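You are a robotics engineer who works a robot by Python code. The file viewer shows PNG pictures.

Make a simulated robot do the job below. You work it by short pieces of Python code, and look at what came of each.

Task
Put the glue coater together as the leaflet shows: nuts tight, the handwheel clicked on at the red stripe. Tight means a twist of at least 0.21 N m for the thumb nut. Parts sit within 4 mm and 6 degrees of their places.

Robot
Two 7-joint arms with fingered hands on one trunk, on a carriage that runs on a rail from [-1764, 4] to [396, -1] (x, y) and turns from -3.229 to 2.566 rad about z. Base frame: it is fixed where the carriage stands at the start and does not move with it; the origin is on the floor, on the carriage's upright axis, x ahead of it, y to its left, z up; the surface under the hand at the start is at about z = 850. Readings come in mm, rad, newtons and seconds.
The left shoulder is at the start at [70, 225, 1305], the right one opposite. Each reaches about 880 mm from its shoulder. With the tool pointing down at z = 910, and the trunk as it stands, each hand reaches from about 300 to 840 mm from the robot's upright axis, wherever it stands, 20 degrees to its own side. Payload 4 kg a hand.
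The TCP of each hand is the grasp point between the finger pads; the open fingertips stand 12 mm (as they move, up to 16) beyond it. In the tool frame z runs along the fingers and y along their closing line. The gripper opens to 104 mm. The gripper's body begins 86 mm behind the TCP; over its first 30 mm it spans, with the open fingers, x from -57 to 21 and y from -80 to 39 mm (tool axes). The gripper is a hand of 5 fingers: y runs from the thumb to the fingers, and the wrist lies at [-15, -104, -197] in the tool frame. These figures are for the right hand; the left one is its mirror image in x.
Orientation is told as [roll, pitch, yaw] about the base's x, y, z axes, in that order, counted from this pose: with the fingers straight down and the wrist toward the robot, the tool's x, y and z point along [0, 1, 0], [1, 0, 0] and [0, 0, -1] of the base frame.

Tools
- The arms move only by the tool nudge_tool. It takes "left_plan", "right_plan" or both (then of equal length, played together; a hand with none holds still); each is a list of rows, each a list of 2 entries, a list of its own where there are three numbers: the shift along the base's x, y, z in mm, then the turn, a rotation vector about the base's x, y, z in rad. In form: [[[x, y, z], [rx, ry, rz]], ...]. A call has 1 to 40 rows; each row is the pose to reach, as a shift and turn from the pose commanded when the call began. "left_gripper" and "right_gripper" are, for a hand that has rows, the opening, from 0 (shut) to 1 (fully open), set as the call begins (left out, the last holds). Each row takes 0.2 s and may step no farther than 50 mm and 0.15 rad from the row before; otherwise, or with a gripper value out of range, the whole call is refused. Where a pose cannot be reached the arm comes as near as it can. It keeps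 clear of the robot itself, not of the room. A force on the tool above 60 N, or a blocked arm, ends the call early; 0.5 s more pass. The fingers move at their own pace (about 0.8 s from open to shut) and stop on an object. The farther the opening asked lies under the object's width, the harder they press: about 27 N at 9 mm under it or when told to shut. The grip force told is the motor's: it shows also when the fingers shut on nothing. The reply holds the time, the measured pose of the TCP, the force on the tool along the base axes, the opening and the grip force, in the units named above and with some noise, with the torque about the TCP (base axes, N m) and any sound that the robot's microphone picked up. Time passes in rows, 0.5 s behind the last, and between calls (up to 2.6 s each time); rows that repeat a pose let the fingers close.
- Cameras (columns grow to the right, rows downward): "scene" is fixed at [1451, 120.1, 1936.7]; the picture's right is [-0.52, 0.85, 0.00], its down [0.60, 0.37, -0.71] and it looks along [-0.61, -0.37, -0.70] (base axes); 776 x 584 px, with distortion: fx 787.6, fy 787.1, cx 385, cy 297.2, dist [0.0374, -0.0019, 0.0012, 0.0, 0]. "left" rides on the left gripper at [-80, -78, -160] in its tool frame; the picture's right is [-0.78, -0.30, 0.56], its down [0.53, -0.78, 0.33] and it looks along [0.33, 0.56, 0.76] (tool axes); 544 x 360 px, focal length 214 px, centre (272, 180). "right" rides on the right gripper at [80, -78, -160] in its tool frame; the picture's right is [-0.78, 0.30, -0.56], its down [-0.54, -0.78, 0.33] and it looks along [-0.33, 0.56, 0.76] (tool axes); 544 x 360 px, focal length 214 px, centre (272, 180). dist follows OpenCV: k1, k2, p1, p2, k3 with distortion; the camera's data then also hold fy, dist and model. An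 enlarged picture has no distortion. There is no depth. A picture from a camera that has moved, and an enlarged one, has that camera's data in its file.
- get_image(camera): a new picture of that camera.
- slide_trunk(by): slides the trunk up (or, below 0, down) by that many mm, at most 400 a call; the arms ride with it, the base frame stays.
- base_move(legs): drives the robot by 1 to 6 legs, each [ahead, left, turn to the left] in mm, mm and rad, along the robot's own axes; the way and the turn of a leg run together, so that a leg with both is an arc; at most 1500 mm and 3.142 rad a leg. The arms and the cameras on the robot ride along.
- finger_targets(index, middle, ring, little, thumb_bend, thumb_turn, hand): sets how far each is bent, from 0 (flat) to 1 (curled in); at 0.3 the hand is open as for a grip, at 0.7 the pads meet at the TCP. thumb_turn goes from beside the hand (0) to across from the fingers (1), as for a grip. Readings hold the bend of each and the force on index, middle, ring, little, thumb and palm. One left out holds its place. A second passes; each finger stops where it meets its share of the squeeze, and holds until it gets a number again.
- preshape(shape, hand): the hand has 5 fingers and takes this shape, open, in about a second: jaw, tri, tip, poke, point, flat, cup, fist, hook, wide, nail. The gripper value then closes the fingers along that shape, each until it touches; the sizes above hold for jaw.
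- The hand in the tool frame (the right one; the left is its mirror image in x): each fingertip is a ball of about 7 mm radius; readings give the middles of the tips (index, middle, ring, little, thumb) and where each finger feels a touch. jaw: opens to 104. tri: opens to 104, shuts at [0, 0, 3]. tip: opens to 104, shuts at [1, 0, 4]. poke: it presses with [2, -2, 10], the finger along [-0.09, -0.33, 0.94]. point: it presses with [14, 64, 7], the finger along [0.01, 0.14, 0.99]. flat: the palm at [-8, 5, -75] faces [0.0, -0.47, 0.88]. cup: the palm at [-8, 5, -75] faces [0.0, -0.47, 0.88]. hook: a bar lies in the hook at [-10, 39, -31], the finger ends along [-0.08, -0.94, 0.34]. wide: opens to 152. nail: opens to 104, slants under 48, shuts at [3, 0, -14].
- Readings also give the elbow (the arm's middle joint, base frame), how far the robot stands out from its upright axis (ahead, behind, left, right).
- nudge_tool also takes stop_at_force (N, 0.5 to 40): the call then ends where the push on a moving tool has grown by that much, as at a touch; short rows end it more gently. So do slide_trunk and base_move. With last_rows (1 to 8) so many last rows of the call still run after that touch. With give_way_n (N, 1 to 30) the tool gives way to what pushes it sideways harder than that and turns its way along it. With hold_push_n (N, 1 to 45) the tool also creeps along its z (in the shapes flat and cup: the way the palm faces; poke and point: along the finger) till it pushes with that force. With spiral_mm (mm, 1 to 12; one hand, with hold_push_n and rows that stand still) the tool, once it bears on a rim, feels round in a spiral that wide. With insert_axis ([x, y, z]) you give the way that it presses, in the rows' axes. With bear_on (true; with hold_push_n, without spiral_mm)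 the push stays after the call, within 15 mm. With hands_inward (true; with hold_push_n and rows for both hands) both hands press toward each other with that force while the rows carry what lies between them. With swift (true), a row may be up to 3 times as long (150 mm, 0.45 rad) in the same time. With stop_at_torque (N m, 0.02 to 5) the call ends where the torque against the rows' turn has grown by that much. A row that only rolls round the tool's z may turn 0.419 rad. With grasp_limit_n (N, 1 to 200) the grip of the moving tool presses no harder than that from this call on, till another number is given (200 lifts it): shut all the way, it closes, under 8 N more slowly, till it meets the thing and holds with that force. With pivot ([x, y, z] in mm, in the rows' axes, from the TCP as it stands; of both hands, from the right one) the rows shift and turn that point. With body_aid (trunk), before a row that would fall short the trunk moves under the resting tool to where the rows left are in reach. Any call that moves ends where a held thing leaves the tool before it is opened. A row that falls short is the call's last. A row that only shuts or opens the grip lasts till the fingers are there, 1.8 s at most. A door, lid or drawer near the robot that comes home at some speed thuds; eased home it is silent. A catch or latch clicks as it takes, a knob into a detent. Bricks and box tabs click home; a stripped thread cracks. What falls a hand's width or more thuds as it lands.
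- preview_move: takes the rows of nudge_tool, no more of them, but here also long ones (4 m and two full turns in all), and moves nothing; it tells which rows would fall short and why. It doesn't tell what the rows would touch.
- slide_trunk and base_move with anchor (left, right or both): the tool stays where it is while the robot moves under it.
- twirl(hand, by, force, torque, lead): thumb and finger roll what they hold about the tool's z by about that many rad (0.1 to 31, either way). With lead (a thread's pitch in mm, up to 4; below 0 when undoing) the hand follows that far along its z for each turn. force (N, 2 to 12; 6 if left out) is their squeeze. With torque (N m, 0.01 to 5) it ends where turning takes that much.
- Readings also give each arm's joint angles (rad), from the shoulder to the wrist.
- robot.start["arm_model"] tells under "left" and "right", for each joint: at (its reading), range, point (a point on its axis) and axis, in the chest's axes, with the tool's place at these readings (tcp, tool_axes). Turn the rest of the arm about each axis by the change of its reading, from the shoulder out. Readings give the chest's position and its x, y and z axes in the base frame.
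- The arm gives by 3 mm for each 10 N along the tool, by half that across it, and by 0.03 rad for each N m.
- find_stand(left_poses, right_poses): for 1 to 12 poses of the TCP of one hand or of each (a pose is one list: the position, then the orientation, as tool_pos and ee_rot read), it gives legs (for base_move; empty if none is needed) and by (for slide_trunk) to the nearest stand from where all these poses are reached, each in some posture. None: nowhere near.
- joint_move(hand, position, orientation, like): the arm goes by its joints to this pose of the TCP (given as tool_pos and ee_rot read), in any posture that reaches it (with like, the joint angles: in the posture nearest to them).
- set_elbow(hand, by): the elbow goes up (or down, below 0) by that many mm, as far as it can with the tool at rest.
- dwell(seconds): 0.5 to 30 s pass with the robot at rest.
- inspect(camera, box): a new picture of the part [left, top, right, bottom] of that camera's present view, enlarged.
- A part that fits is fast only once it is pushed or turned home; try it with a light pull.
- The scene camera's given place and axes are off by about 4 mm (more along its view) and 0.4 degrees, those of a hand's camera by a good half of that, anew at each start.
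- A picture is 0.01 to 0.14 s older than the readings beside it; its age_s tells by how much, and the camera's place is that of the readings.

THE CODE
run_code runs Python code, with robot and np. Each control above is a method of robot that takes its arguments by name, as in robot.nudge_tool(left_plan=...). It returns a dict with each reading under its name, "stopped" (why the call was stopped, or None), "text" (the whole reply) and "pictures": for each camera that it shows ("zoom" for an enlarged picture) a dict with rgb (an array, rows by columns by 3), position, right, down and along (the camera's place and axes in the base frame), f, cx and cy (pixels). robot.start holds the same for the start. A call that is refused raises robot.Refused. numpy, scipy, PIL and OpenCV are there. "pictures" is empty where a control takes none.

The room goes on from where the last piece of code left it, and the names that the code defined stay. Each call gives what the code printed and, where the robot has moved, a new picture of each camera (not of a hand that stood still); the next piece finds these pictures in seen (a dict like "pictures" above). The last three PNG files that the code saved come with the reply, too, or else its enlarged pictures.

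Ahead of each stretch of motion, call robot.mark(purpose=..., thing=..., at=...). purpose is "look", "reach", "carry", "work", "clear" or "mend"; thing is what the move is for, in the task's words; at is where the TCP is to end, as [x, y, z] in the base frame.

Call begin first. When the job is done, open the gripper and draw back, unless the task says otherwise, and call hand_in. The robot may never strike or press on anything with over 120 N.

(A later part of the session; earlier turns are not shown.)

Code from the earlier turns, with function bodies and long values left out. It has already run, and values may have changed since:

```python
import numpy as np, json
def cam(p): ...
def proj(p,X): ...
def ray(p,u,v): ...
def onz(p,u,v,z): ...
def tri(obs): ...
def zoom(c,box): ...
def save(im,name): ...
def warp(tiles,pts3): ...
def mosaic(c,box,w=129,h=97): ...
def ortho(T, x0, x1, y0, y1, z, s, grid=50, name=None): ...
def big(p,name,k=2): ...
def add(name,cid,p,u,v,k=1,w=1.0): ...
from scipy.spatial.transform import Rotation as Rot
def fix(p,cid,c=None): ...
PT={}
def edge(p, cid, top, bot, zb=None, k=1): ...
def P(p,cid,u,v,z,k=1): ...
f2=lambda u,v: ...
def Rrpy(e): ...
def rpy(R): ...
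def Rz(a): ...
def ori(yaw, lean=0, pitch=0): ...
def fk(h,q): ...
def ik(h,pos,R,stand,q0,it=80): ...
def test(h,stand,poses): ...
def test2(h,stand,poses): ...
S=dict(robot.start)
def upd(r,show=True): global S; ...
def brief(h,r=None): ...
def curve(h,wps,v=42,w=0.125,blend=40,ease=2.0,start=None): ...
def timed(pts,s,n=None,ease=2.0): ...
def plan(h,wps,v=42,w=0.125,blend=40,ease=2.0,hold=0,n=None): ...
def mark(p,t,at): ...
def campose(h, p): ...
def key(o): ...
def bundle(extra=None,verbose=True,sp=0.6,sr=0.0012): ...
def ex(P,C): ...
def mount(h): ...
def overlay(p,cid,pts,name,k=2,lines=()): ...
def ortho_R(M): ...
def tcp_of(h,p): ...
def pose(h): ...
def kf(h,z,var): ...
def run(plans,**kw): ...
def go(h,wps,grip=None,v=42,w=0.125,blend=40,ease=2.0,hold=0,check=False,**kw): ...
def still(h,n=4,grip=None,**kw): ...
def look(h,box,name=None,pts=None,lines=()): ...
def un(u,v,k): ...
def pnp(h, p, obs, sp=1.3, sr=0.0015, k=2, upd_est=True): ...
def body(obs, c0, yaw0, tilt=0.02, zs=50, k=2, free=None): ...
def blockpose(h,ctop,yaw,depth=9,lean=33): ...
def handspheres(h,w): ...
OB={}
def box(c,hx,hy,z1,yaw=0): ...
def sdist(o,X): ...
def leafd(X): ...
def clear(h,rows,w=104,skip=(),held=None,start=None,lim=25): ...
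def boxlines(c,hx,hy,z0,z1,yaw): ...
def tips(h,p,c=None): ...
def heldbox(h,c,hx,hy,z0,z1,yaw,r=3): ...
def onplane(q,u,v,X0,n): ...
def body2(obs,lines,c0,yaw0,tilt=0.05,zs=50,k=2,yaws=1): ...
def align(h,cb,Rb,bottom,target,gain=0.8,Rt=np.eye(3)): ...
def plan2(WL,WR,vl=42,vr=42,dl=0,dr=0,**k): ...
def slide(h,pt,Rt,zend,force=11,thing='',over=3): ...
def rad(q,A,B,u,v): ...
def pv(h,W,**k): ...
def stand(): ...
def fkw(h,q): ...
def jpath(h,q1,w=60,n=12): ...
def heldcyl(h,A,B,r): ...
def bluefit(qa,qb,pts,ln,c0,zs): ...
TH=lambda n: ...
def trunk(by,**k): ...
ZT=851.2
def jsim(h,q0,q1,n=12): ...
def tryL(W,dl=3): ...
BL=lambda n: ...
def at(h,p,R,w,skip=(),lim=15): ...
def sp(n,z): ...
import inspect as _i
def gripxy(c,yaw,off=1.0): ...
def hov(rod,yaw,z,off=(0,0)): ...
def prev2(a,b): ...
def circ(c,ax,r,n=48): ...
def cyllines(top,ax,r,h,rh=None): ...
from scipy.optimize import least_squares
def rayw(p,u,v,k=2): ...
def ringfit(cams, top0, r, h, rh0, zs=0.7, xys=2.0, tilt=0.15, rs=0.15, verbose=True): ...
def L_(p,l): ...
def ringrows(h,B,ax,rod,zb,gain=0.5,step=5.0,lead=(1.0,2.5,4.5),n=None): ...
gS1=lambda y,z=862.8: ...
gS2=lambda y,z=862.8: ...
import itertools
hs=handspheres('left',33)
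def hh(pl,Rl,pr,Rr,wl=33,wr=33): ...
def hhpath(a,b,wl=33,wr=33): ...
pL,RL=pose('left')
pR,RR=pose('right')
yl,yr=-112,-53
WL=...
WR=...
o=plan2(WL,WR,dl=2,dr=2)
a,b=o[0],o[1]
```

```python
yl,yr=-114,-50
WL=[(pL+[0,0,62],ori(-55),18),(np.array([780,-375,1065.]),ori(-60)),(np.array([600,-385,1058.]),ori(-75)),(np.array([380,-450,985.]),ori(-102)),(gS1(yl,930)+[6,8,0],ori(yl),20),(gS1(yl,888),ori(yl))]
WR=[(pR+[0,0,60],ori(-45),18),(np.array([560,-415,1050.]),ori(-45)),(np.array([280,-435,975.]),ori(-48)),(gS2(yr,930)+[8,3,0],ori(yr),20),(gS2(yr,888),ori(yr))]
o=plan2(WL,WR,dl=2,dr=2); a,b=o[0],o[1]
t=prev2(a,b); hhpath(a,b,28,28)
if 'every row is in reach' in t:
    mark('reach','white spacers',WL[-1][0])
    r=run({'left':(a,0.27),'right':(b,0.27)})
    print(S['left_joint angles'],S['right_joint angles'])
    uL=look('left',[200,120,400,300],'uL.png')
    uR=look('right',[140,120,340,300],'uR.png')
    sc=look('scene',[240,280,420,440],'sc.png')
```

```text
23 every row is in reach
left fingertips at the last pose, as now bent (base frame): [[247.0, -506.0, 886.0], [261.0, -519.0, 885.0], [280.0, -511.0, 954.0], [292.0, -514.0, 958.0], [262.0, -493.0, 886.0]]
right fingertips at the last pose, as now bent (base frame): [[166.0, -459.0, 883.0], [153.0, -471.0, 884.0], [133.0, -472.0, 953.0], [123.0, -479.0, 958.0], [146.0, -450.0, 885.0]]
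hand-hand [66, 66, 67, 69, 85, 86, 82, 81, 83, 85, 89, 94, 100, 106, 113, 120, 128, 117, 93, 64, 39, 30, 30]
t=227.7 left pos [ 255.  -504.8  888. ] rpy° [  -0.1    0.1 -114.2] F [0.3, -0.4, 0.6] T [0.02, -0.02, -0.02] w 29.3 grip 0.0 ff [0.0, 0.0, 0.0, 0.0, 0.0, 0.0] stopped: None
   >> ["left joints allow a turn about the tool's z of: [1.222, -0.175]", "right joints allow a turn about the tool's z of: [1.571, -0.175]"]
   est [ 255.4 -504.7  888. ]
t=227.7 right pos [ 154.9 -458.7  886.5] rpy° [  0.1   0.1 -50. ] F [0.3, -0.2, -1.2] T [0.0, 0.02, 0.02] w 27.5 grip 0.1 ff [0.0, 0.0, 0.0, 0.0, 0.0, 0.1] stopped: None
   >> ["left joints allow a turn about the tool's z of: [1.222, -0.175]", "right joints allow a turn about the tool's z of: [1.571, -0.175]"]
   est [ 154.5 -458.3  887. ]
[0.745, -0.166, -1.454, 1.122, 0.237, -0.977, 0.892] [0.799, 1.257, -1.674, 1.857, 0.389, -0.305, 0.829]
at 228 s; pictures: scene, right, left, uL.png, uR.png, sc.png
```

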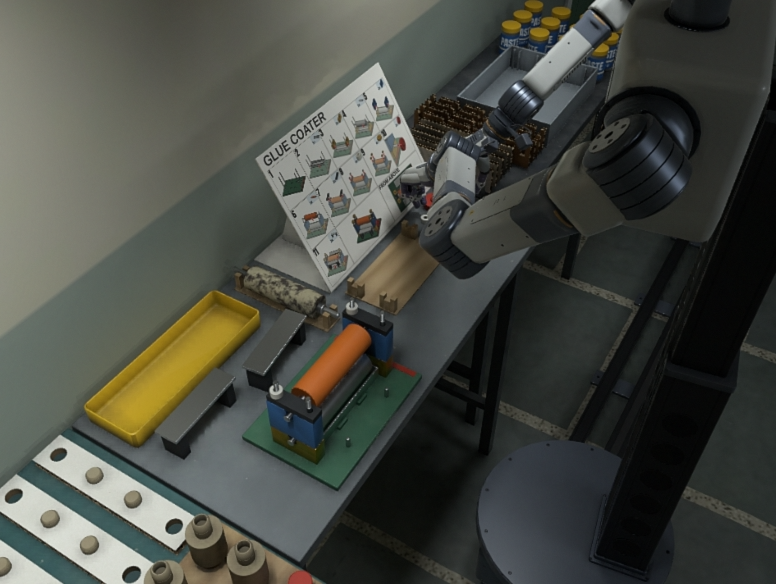

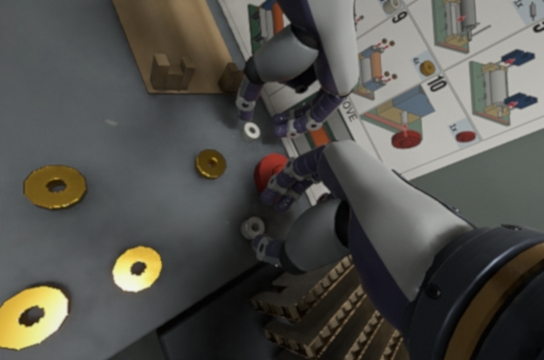

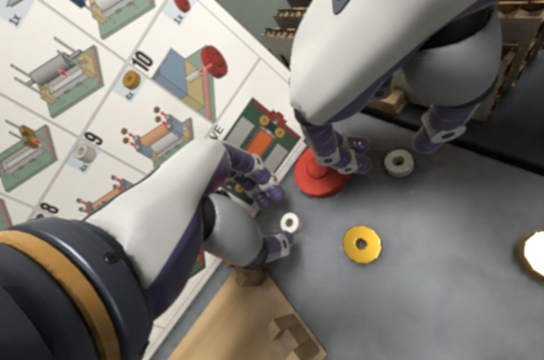

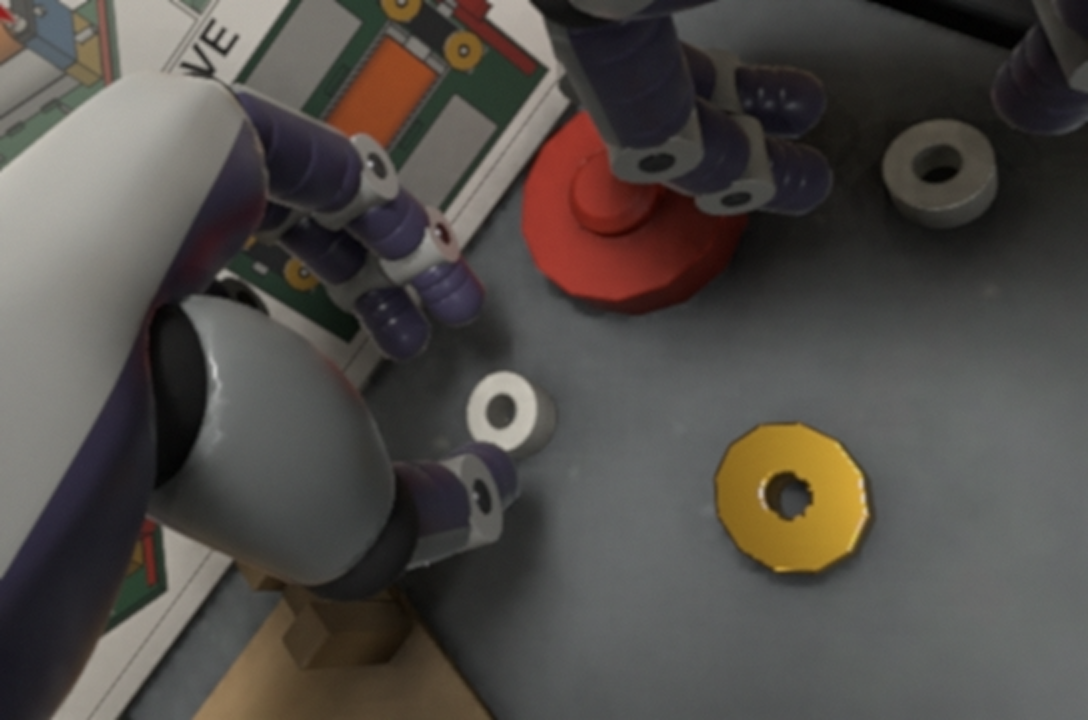

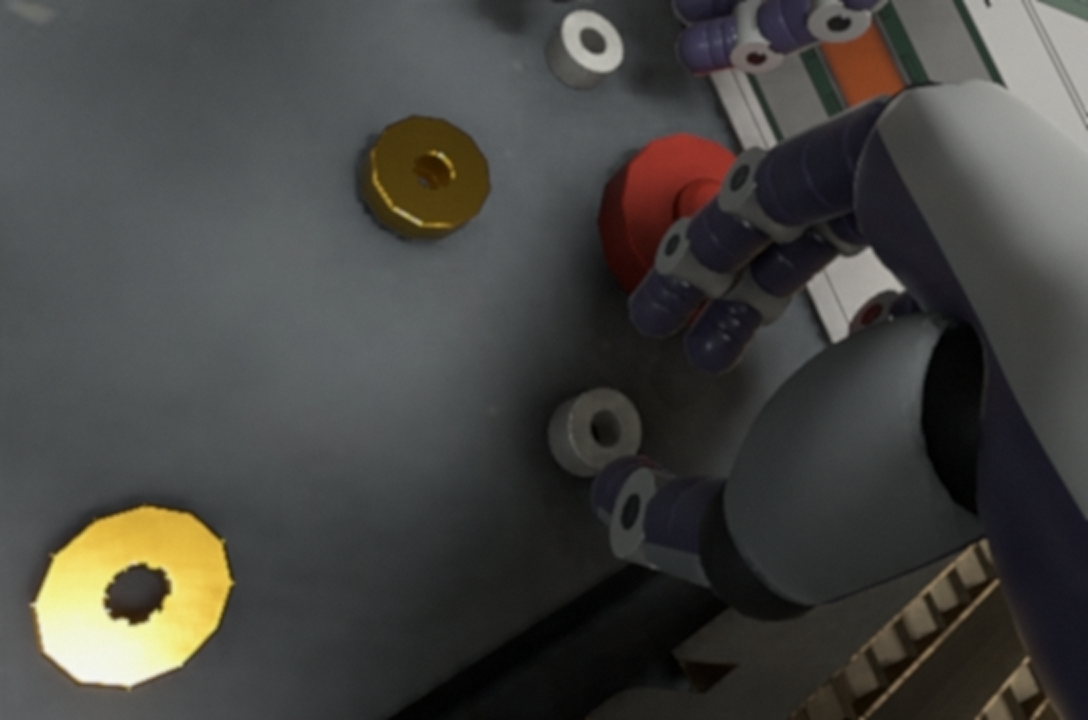

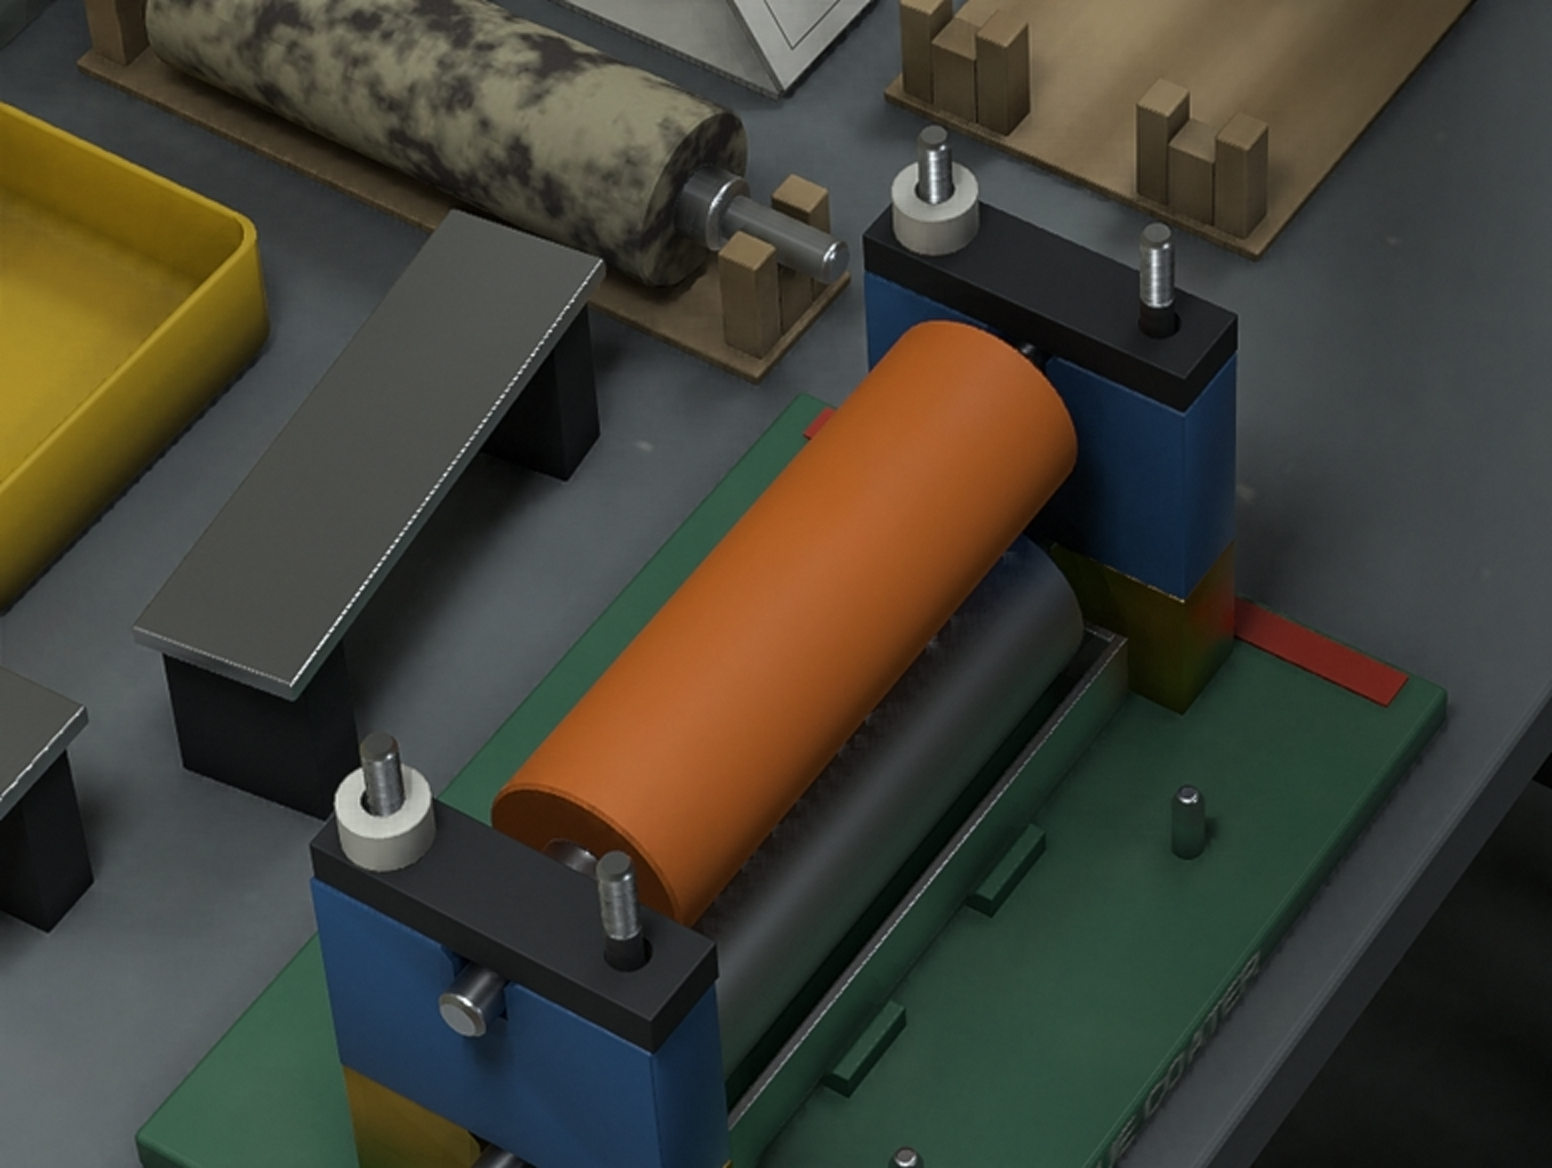

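```python
c=pnp('left',uL,[(uL,'S1',501,410),(uL,'S2',938,163),(uL,'N1',787,496)])
c=pnp('right',uR,[(uR,'S1',593,40),(uR,'S2',605,427),(uR,'N1',434,170),(uR,'N2',137,593)])
print(pose('left')[0],pose('right')[0])
z1=look('left',[115,25,265,135],'z1.png'); z2=look('right',[345,55,485,165],'z2.png'); z3=look('left',[60,90,210,190],'z3.png')
```

```text
pnp [ 0.4 -0.2  0.3] [-0.2 -0.  -0.5] res [0.3 0.1 0.3] tcp [ 254.8 -504.4  888.5]
pnp [-0.6  1.   1.8] [-0.4 -0.2 -0.4] res [0.2 0.3 0.2 0.3] tcp [ 155.8 -459.9  886.9]
[ 254.947 -504.475  888.351] [ 155.458 -459.406  886.902]
at 228 s; pictures: z1.png, z2.png, z3.png
```

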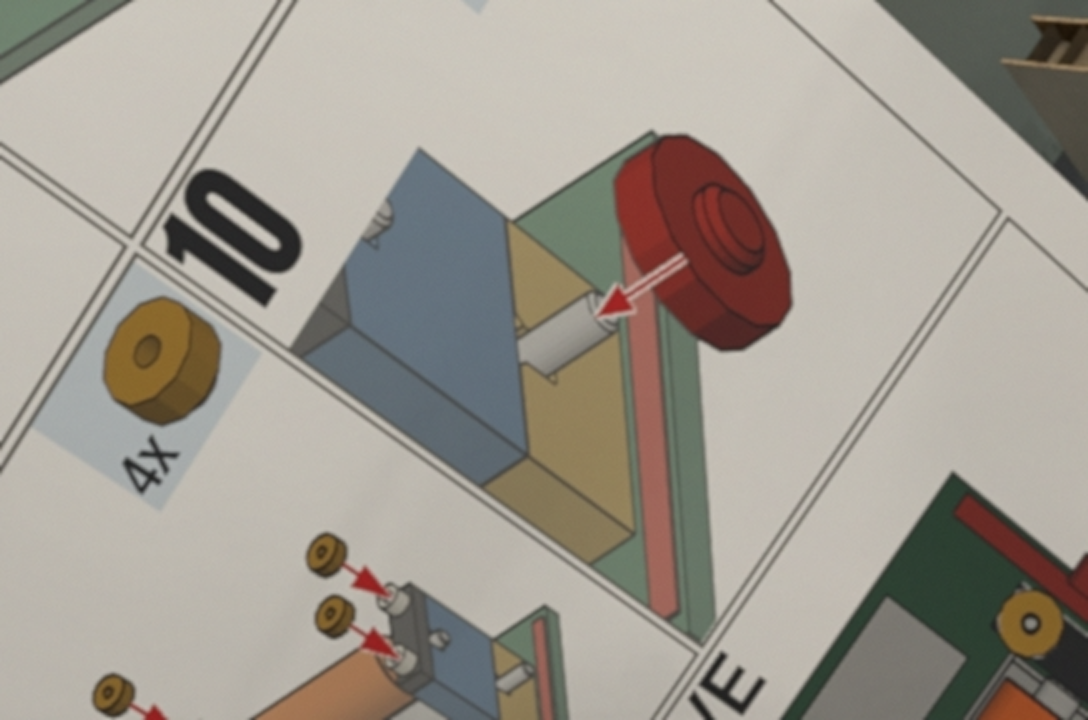

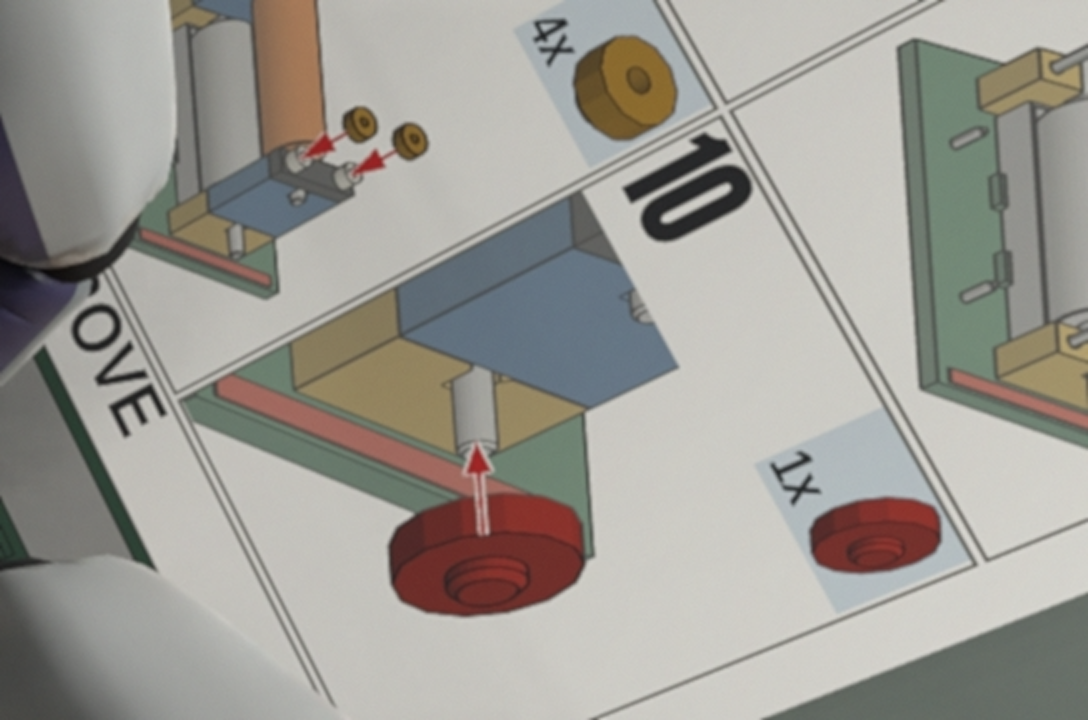

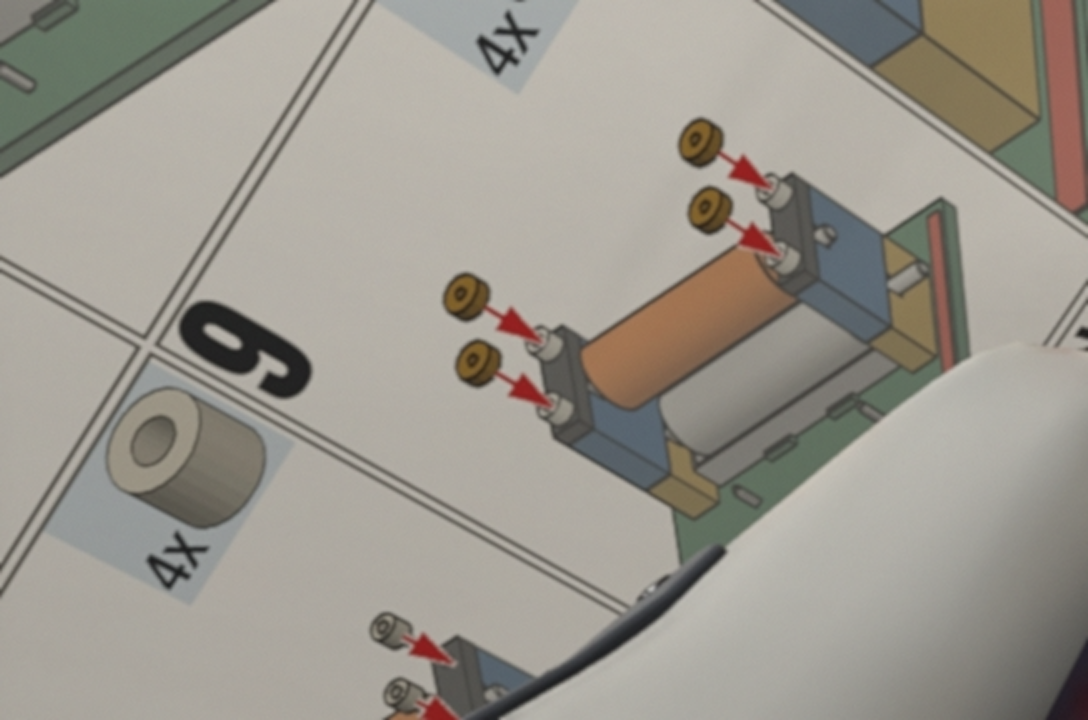

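```python
z1=look('left',[55,130,125,180],'z1.png'); z2=look('left',[85,175,145,215],'z2.png'); z3=look('left',[265,200,325,240],'z3.png')
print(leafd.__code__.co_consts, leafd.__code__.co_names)
```

```text
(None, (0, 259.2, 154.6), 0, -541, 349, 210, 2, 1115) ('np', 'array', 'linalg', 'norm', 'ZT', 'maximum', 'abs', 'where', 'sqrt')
at 228 s; pictures: z1.png, z2.png, z3.png
```

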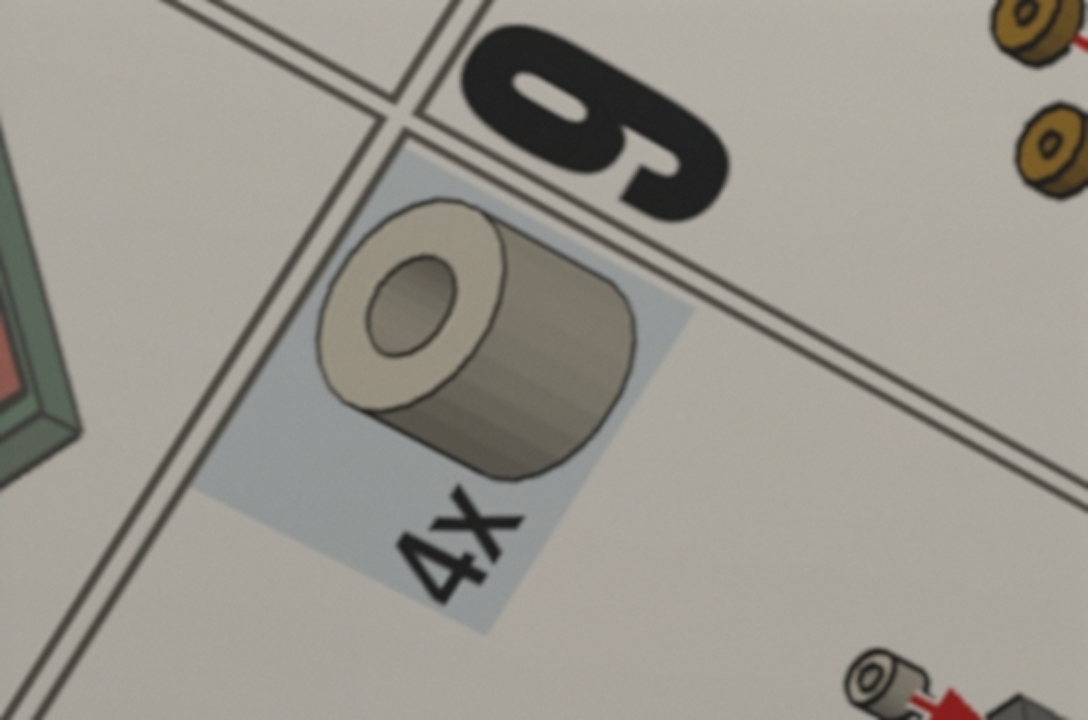

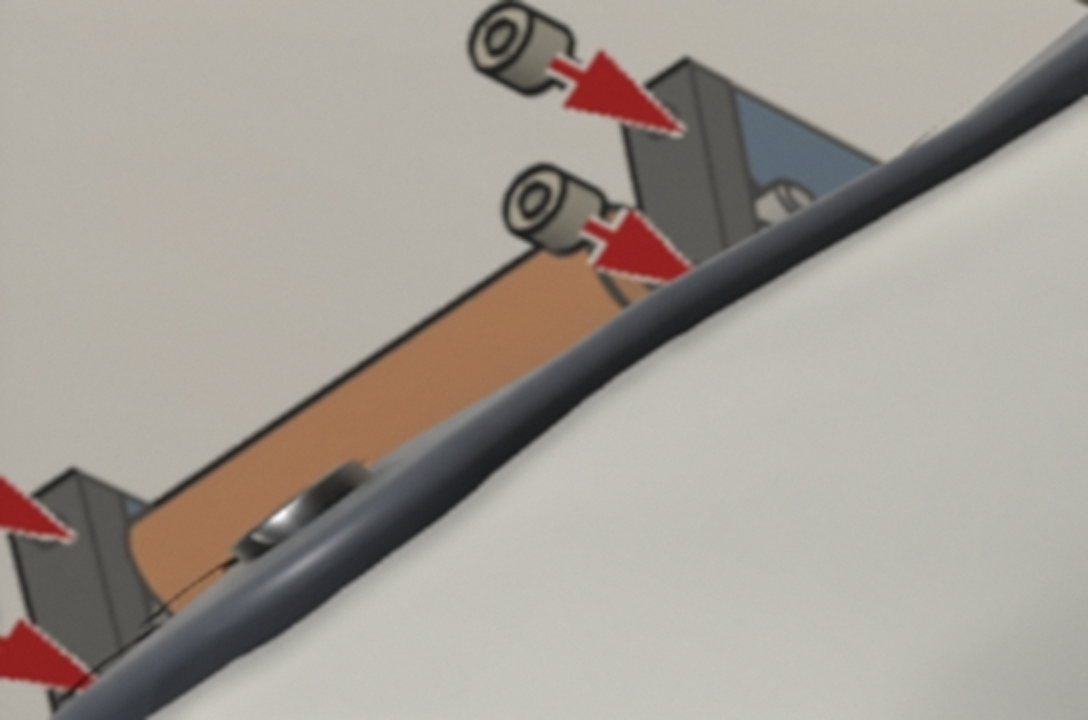

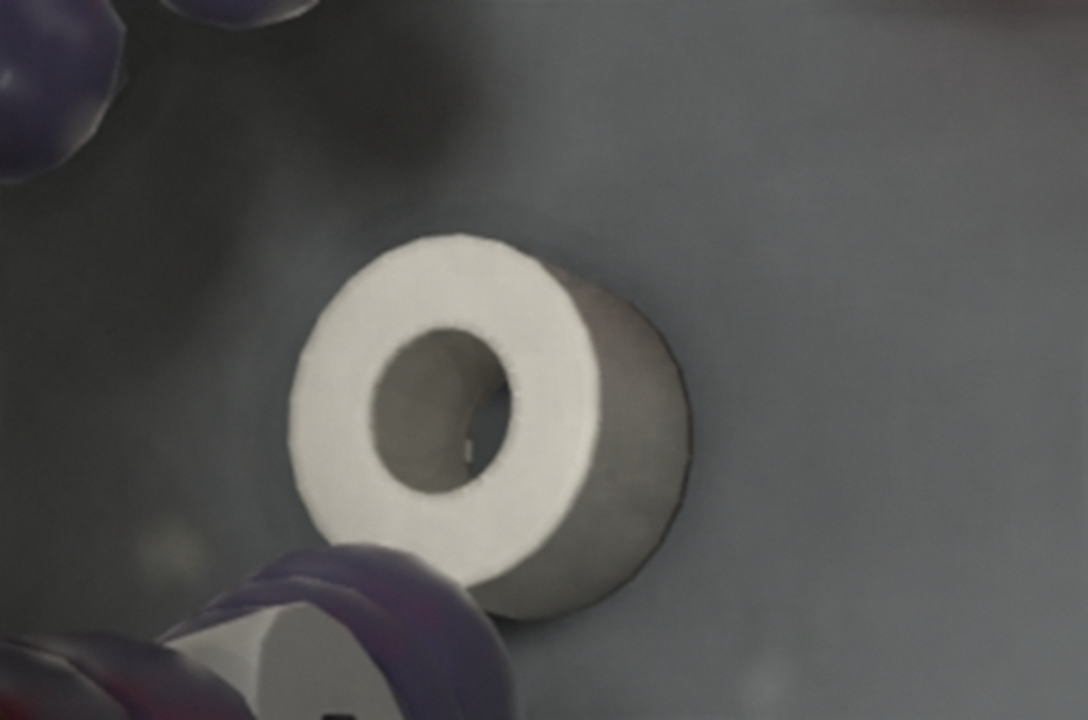

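```python
import cv2
from PIL import Image
up=np.array([0,-154.6,259.2]); up/=np.linalg.norm(up)
def rect(p,cid,x0,x1,s0,s1,name,sc=6):
    q=fix(p,cid)
    xs=np.arange(x1,x0,-1/sc); ss=np.arange(s1,s0,-1/sc)
    X=np.zeros((len(ss),len(xs),3)); X[...,0]=xs[None]; X[...,1]=-541+ss[:,None]*up[1]; X[...,2]=ZT+ss[:,None]*up[2]
    D=X-np.array(q['position']); z=D@np.array(q['along'])
    u=q['cx']+q['f']*(D@np.array(q['right']))/z; v=q['cy']+q['f']*(D@np.array(q['down']))/z
    im=cv2.remap(np.asarray(p['rgb']),u.astype('f4'),v.astype('f4'),cv2.INTER_CUBIC)
    Image.fromarray(im).save(name)
z=zoom('left',[40,40,260,220])
rect(z,'left',190,400,40,170,'r1.png',6)
```

```text
at 228 s; pictures: r1.png
```

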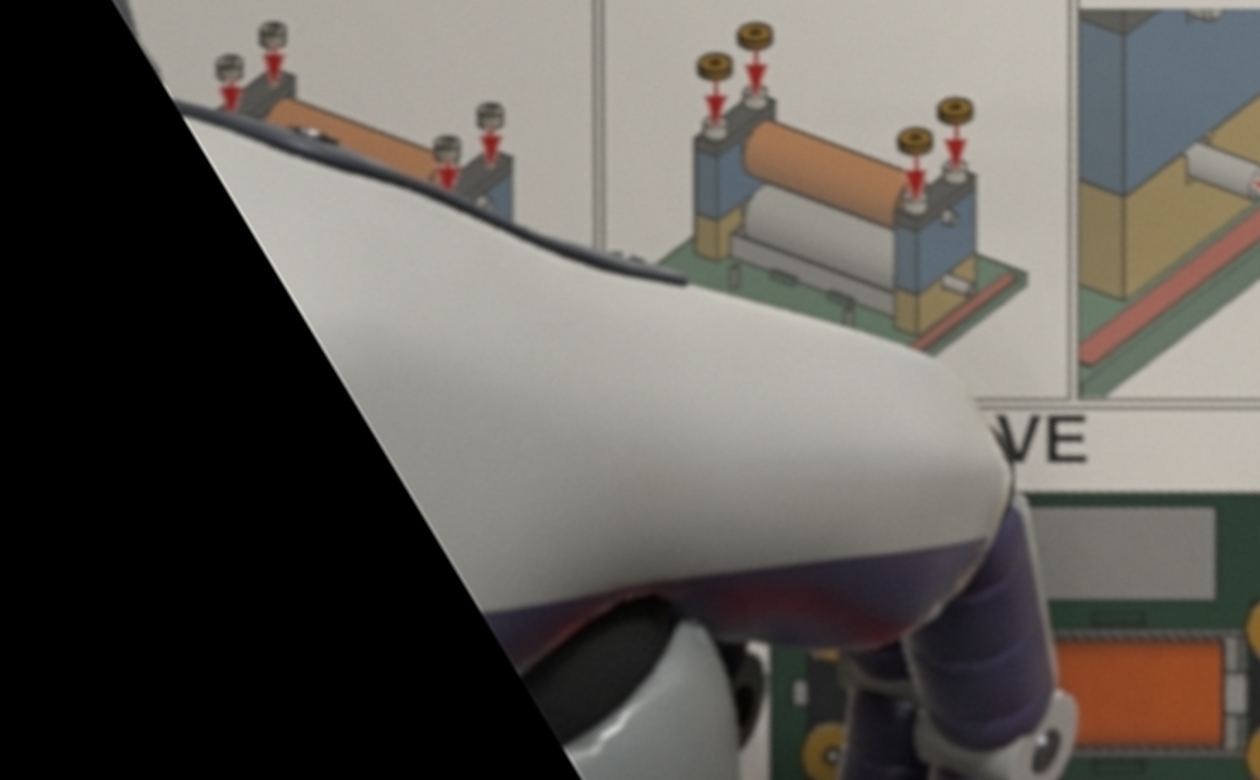

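```python
z=zoom('left',[40,40,220,190])
rect(z,'left',205,335,150,205,'r1.png',11)
```

```text
at 228 s; pictures: r1.png
```

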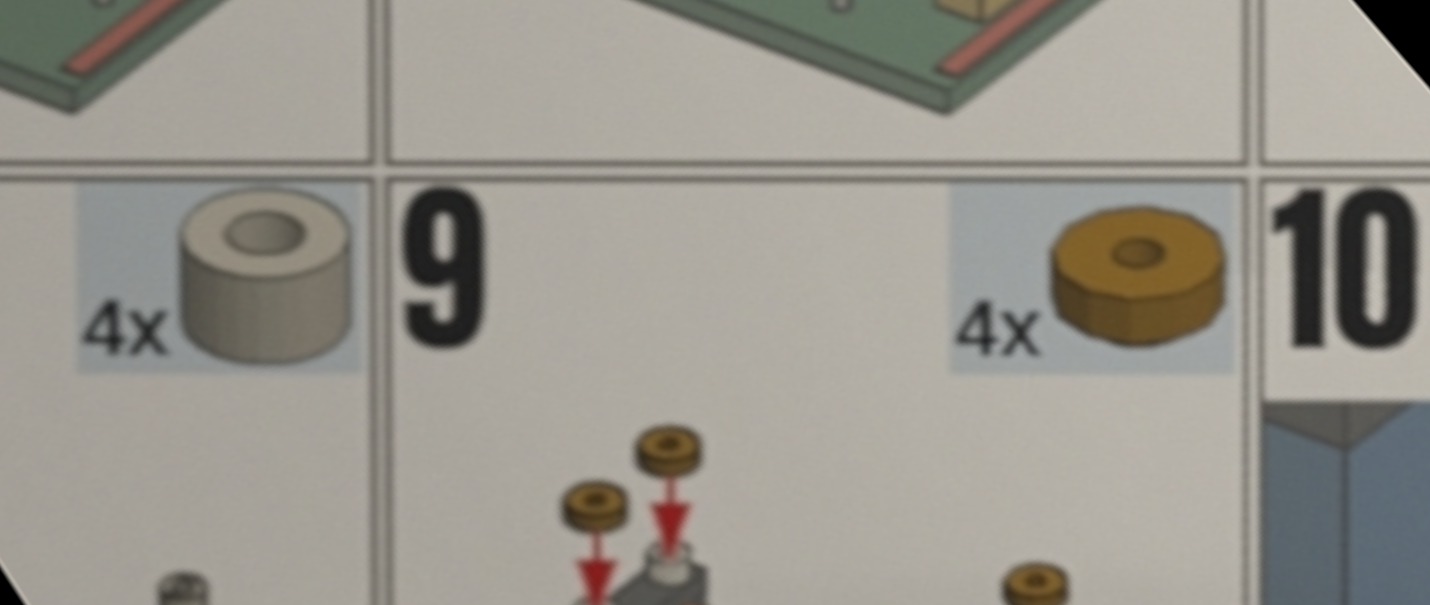

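```python
def stand_fit(h,p,top,bot,c0,r0,h0,zb=None):
    q=fix(p,h); zb=ZT if zb is None else zb
    def res(x):
        out=[]
        for pts,zz in [(top,zb+x[3]),(bot,zb)]:
            for u,v in pts:
                o,e=rayw(q,u,v); X=o+e*(zz-o[2])/e[2]; out.append(np.linalg.norm(X[:2]-x[:2])-x[2])
        return out
    s=least_squares(res,[c0[0],c0[1],r0,h0]); print(np.round(s.x,2),np.round(np.abs(s.fun).max(),2)); return s.x
z3=look('left',[265,200,325,240],'z3.png')
stand_fit('left',z3,[(289,420),(300,360),(345,285),(458,234),(545,265),(590,330),(600,400),(575,490),(520,560),(315,520)],[(660,335),(692,425),(680,505),(620,590),(540,620)],PT['S1'],10,10)
n1=look('left',[330,222,396,266],'n1.png'); n2=look('right',[180,143,246,187],'n2.png')
```

```text
[ 256.45 -503.5     9.98   11.41] 0.16
at 228 s; pictures: z3.png, n1.png, n2.png
```

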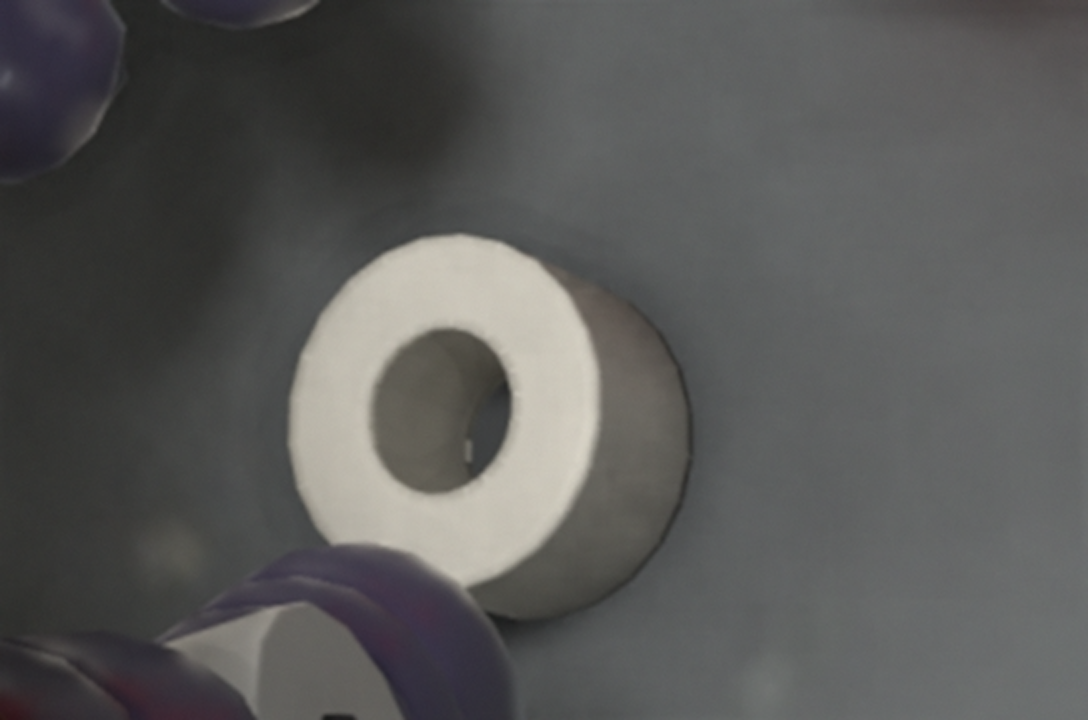

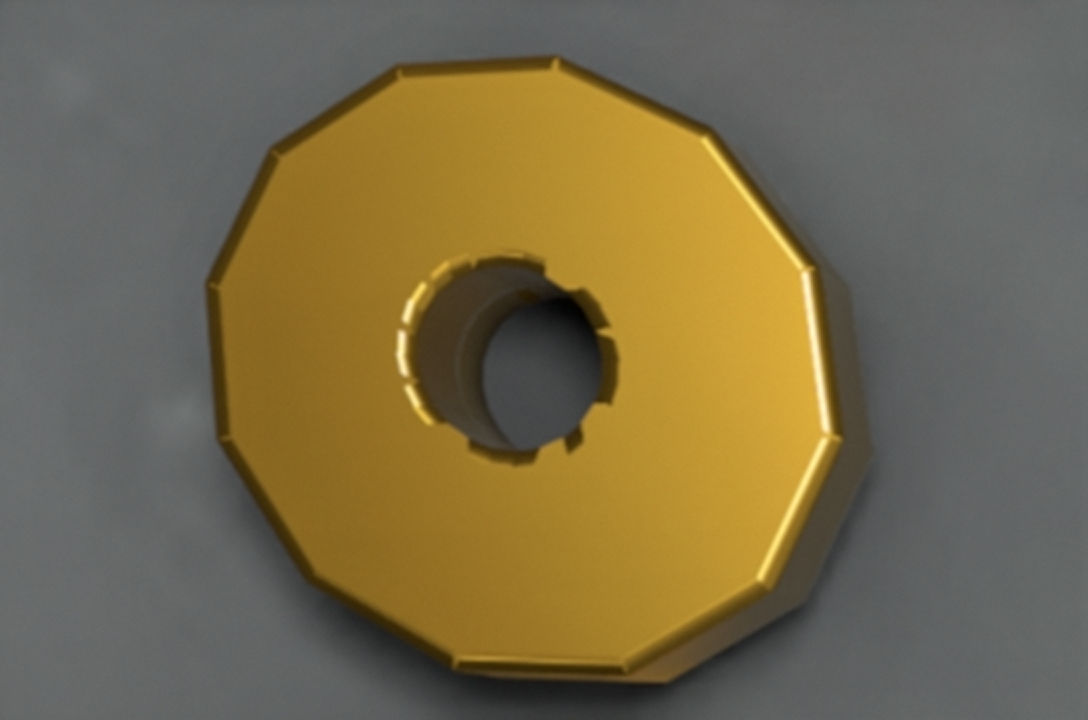

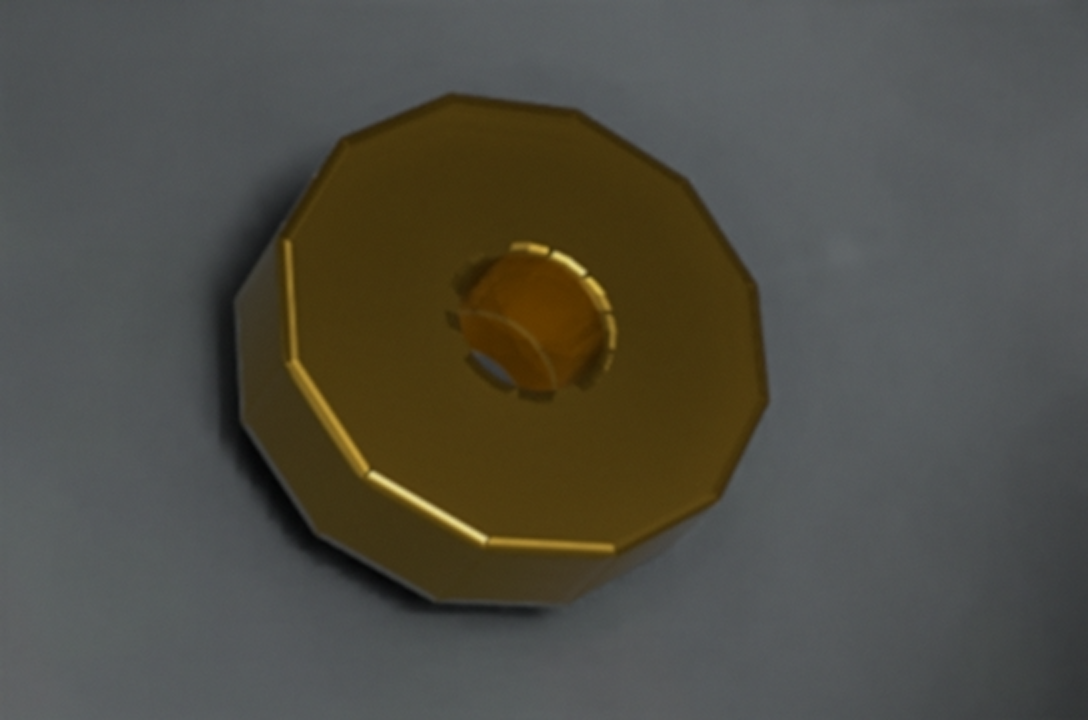

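```python
t1=[(557,57),(710,130),(815,268),(841,437),(770,587),(626,673),(455,668),(310,580),(219,439),(207,284),(272,150),(397,66)]
b1=[(850,290),(873,452),(805,603),(668,683)]
t2=[(452,93),(578,109),(688,177),(756,282),(770,402),(720,499),(614,553),(486,546),(365,475),(288,363),(283,238),(340,140)]
b2=[(234,302),(240,418),(314,532),(436,603),(562,604)]
def hit(p,h,u,v,z):
    o,e=rayw(fix(p,h),u,v); return o+e*(z-o[2])/e[2]
for p,h,t,b_ in [(n1,'left',t1,b1),(n2,'right',t2,b2)]:
    X=np.array([hit(p,h,u,v,863.4) for u,v in t]); c=X.mean(0); rr=np.linalg.norm(X-c,axis=1)
    ang=np.degrees(np.arctan2(*(X-c)[:,[1,0]].T))%30
    print(h,np.round(c,2),rr.mean().round(2),rr.std().round(2),np.round(ang,0))
    for zb in [851.2,853,854,855,856]:
        Y=np.array([hit(p,h,u,v,zb) for u,v in b_]); print('  ',zb,np.round(np.linalg.norm(Y[:,:2]-c[:2],axis=1)-rr.mean(),2))
```

```text
left [ 227.65 -439.51  863.4 ] 14.88 0.04 [27. 27. 27. 27. 27. 27. 27. 27. 27. 27. 27. 27.]
   851.2 [-0.26 -0.44 -0.29 -0.03]
   853 [-0.08 -0.16 -0.04  0.1 ]
   854 [ 0.02 -0.01  0.11  0.17]
   855 [0.13 0.14 0.25 0.24]
   856 [0.23 0.3  0.39 0.31]
right [ 228.1  -440.44  863.4 ] 15.1 0.07 [27. 27. 27. 28. 27. 27. 26. 27. 27. 28. 27. 28.]
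   851.2 [-0.32 -1.02 -1.39 -1.15 -0.83]
   853 [-0.09 -0.35 -0.5  -0.36 -0.42]
   854 [ 0.07  0.03  0.    0.09 -0.17]
   855 [0.24 0.42 0.5  0.54 0.1 ]
   856 [0.43 0.82 1.   0.99 0.38]
at 228 s; pictures: none, as the robot has not moved
```

```python
gL=gS1(yl,863.0); gR=gS2(yr,863.0)
gL[:2]+=[0.4,-0.2]; gR[:2]+=[0.0,0.3]
print(gL,gR,pose('left')[0],pose('right')[0])
a=plan('left',[(gL,ori(yl))],v=7,n=5); b=plan('right',[(gR,ori(yr))],v=7,n=5)
mark('reach','white spacers',gL)
r=run({'left':(a,None),'right':(b,0.29)},stop_at_force=6)
uL=look('left',[220,160,340,270],'uL.png')
uR=look('right',[210,160,330,270],'uR.png')
```

```text
[ 256.437 -504.601  863.   ] [ 153.827 -457.147  863.   ] [ 254.947 -504.475  888.351] [ 155.458 -459.406  886.902]
t=229.5 left pos [ 257.1 -503.9  862.6] rpy° [   0.1    0.1 -114. ] F [0.5, 0.0, 0.2] T [0.01, -0.02, -0.01] w 29.3 grip 0.1 ff [0.0, 0.0, 0.0, 0.0, 0.1, 0.0] stopped: None
   >> ["left joints allow a turn about the tool's z of: [0.698, -0.175]", "right joints allow a turn about the tool's z of: [1.745, -0.175]"]
   est [ 256.6 -504.4  862.9]
t=229.5 right pos [ 151.9 -455.9  863.1] rpy° [ -0.2   0.2 -49.9] F [-0.4, -0.2, 0.1] T [0.05, 0.02, -0.02] w 28.9 grip 0.0 ff [0.0, 0.1, 0.0, 0.0, 0.0, 0.1] stopped: None
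   >> ["left joints allow a turn about the tool's z of: [0.698, -0.175]", "right joints allow a turn about the tool's z of: [1.745, -0.175]"]
   est [ 153.3 -456.8  863. ]
at 230 s; pictures: scene, right, left, uL.png, uR.png
```

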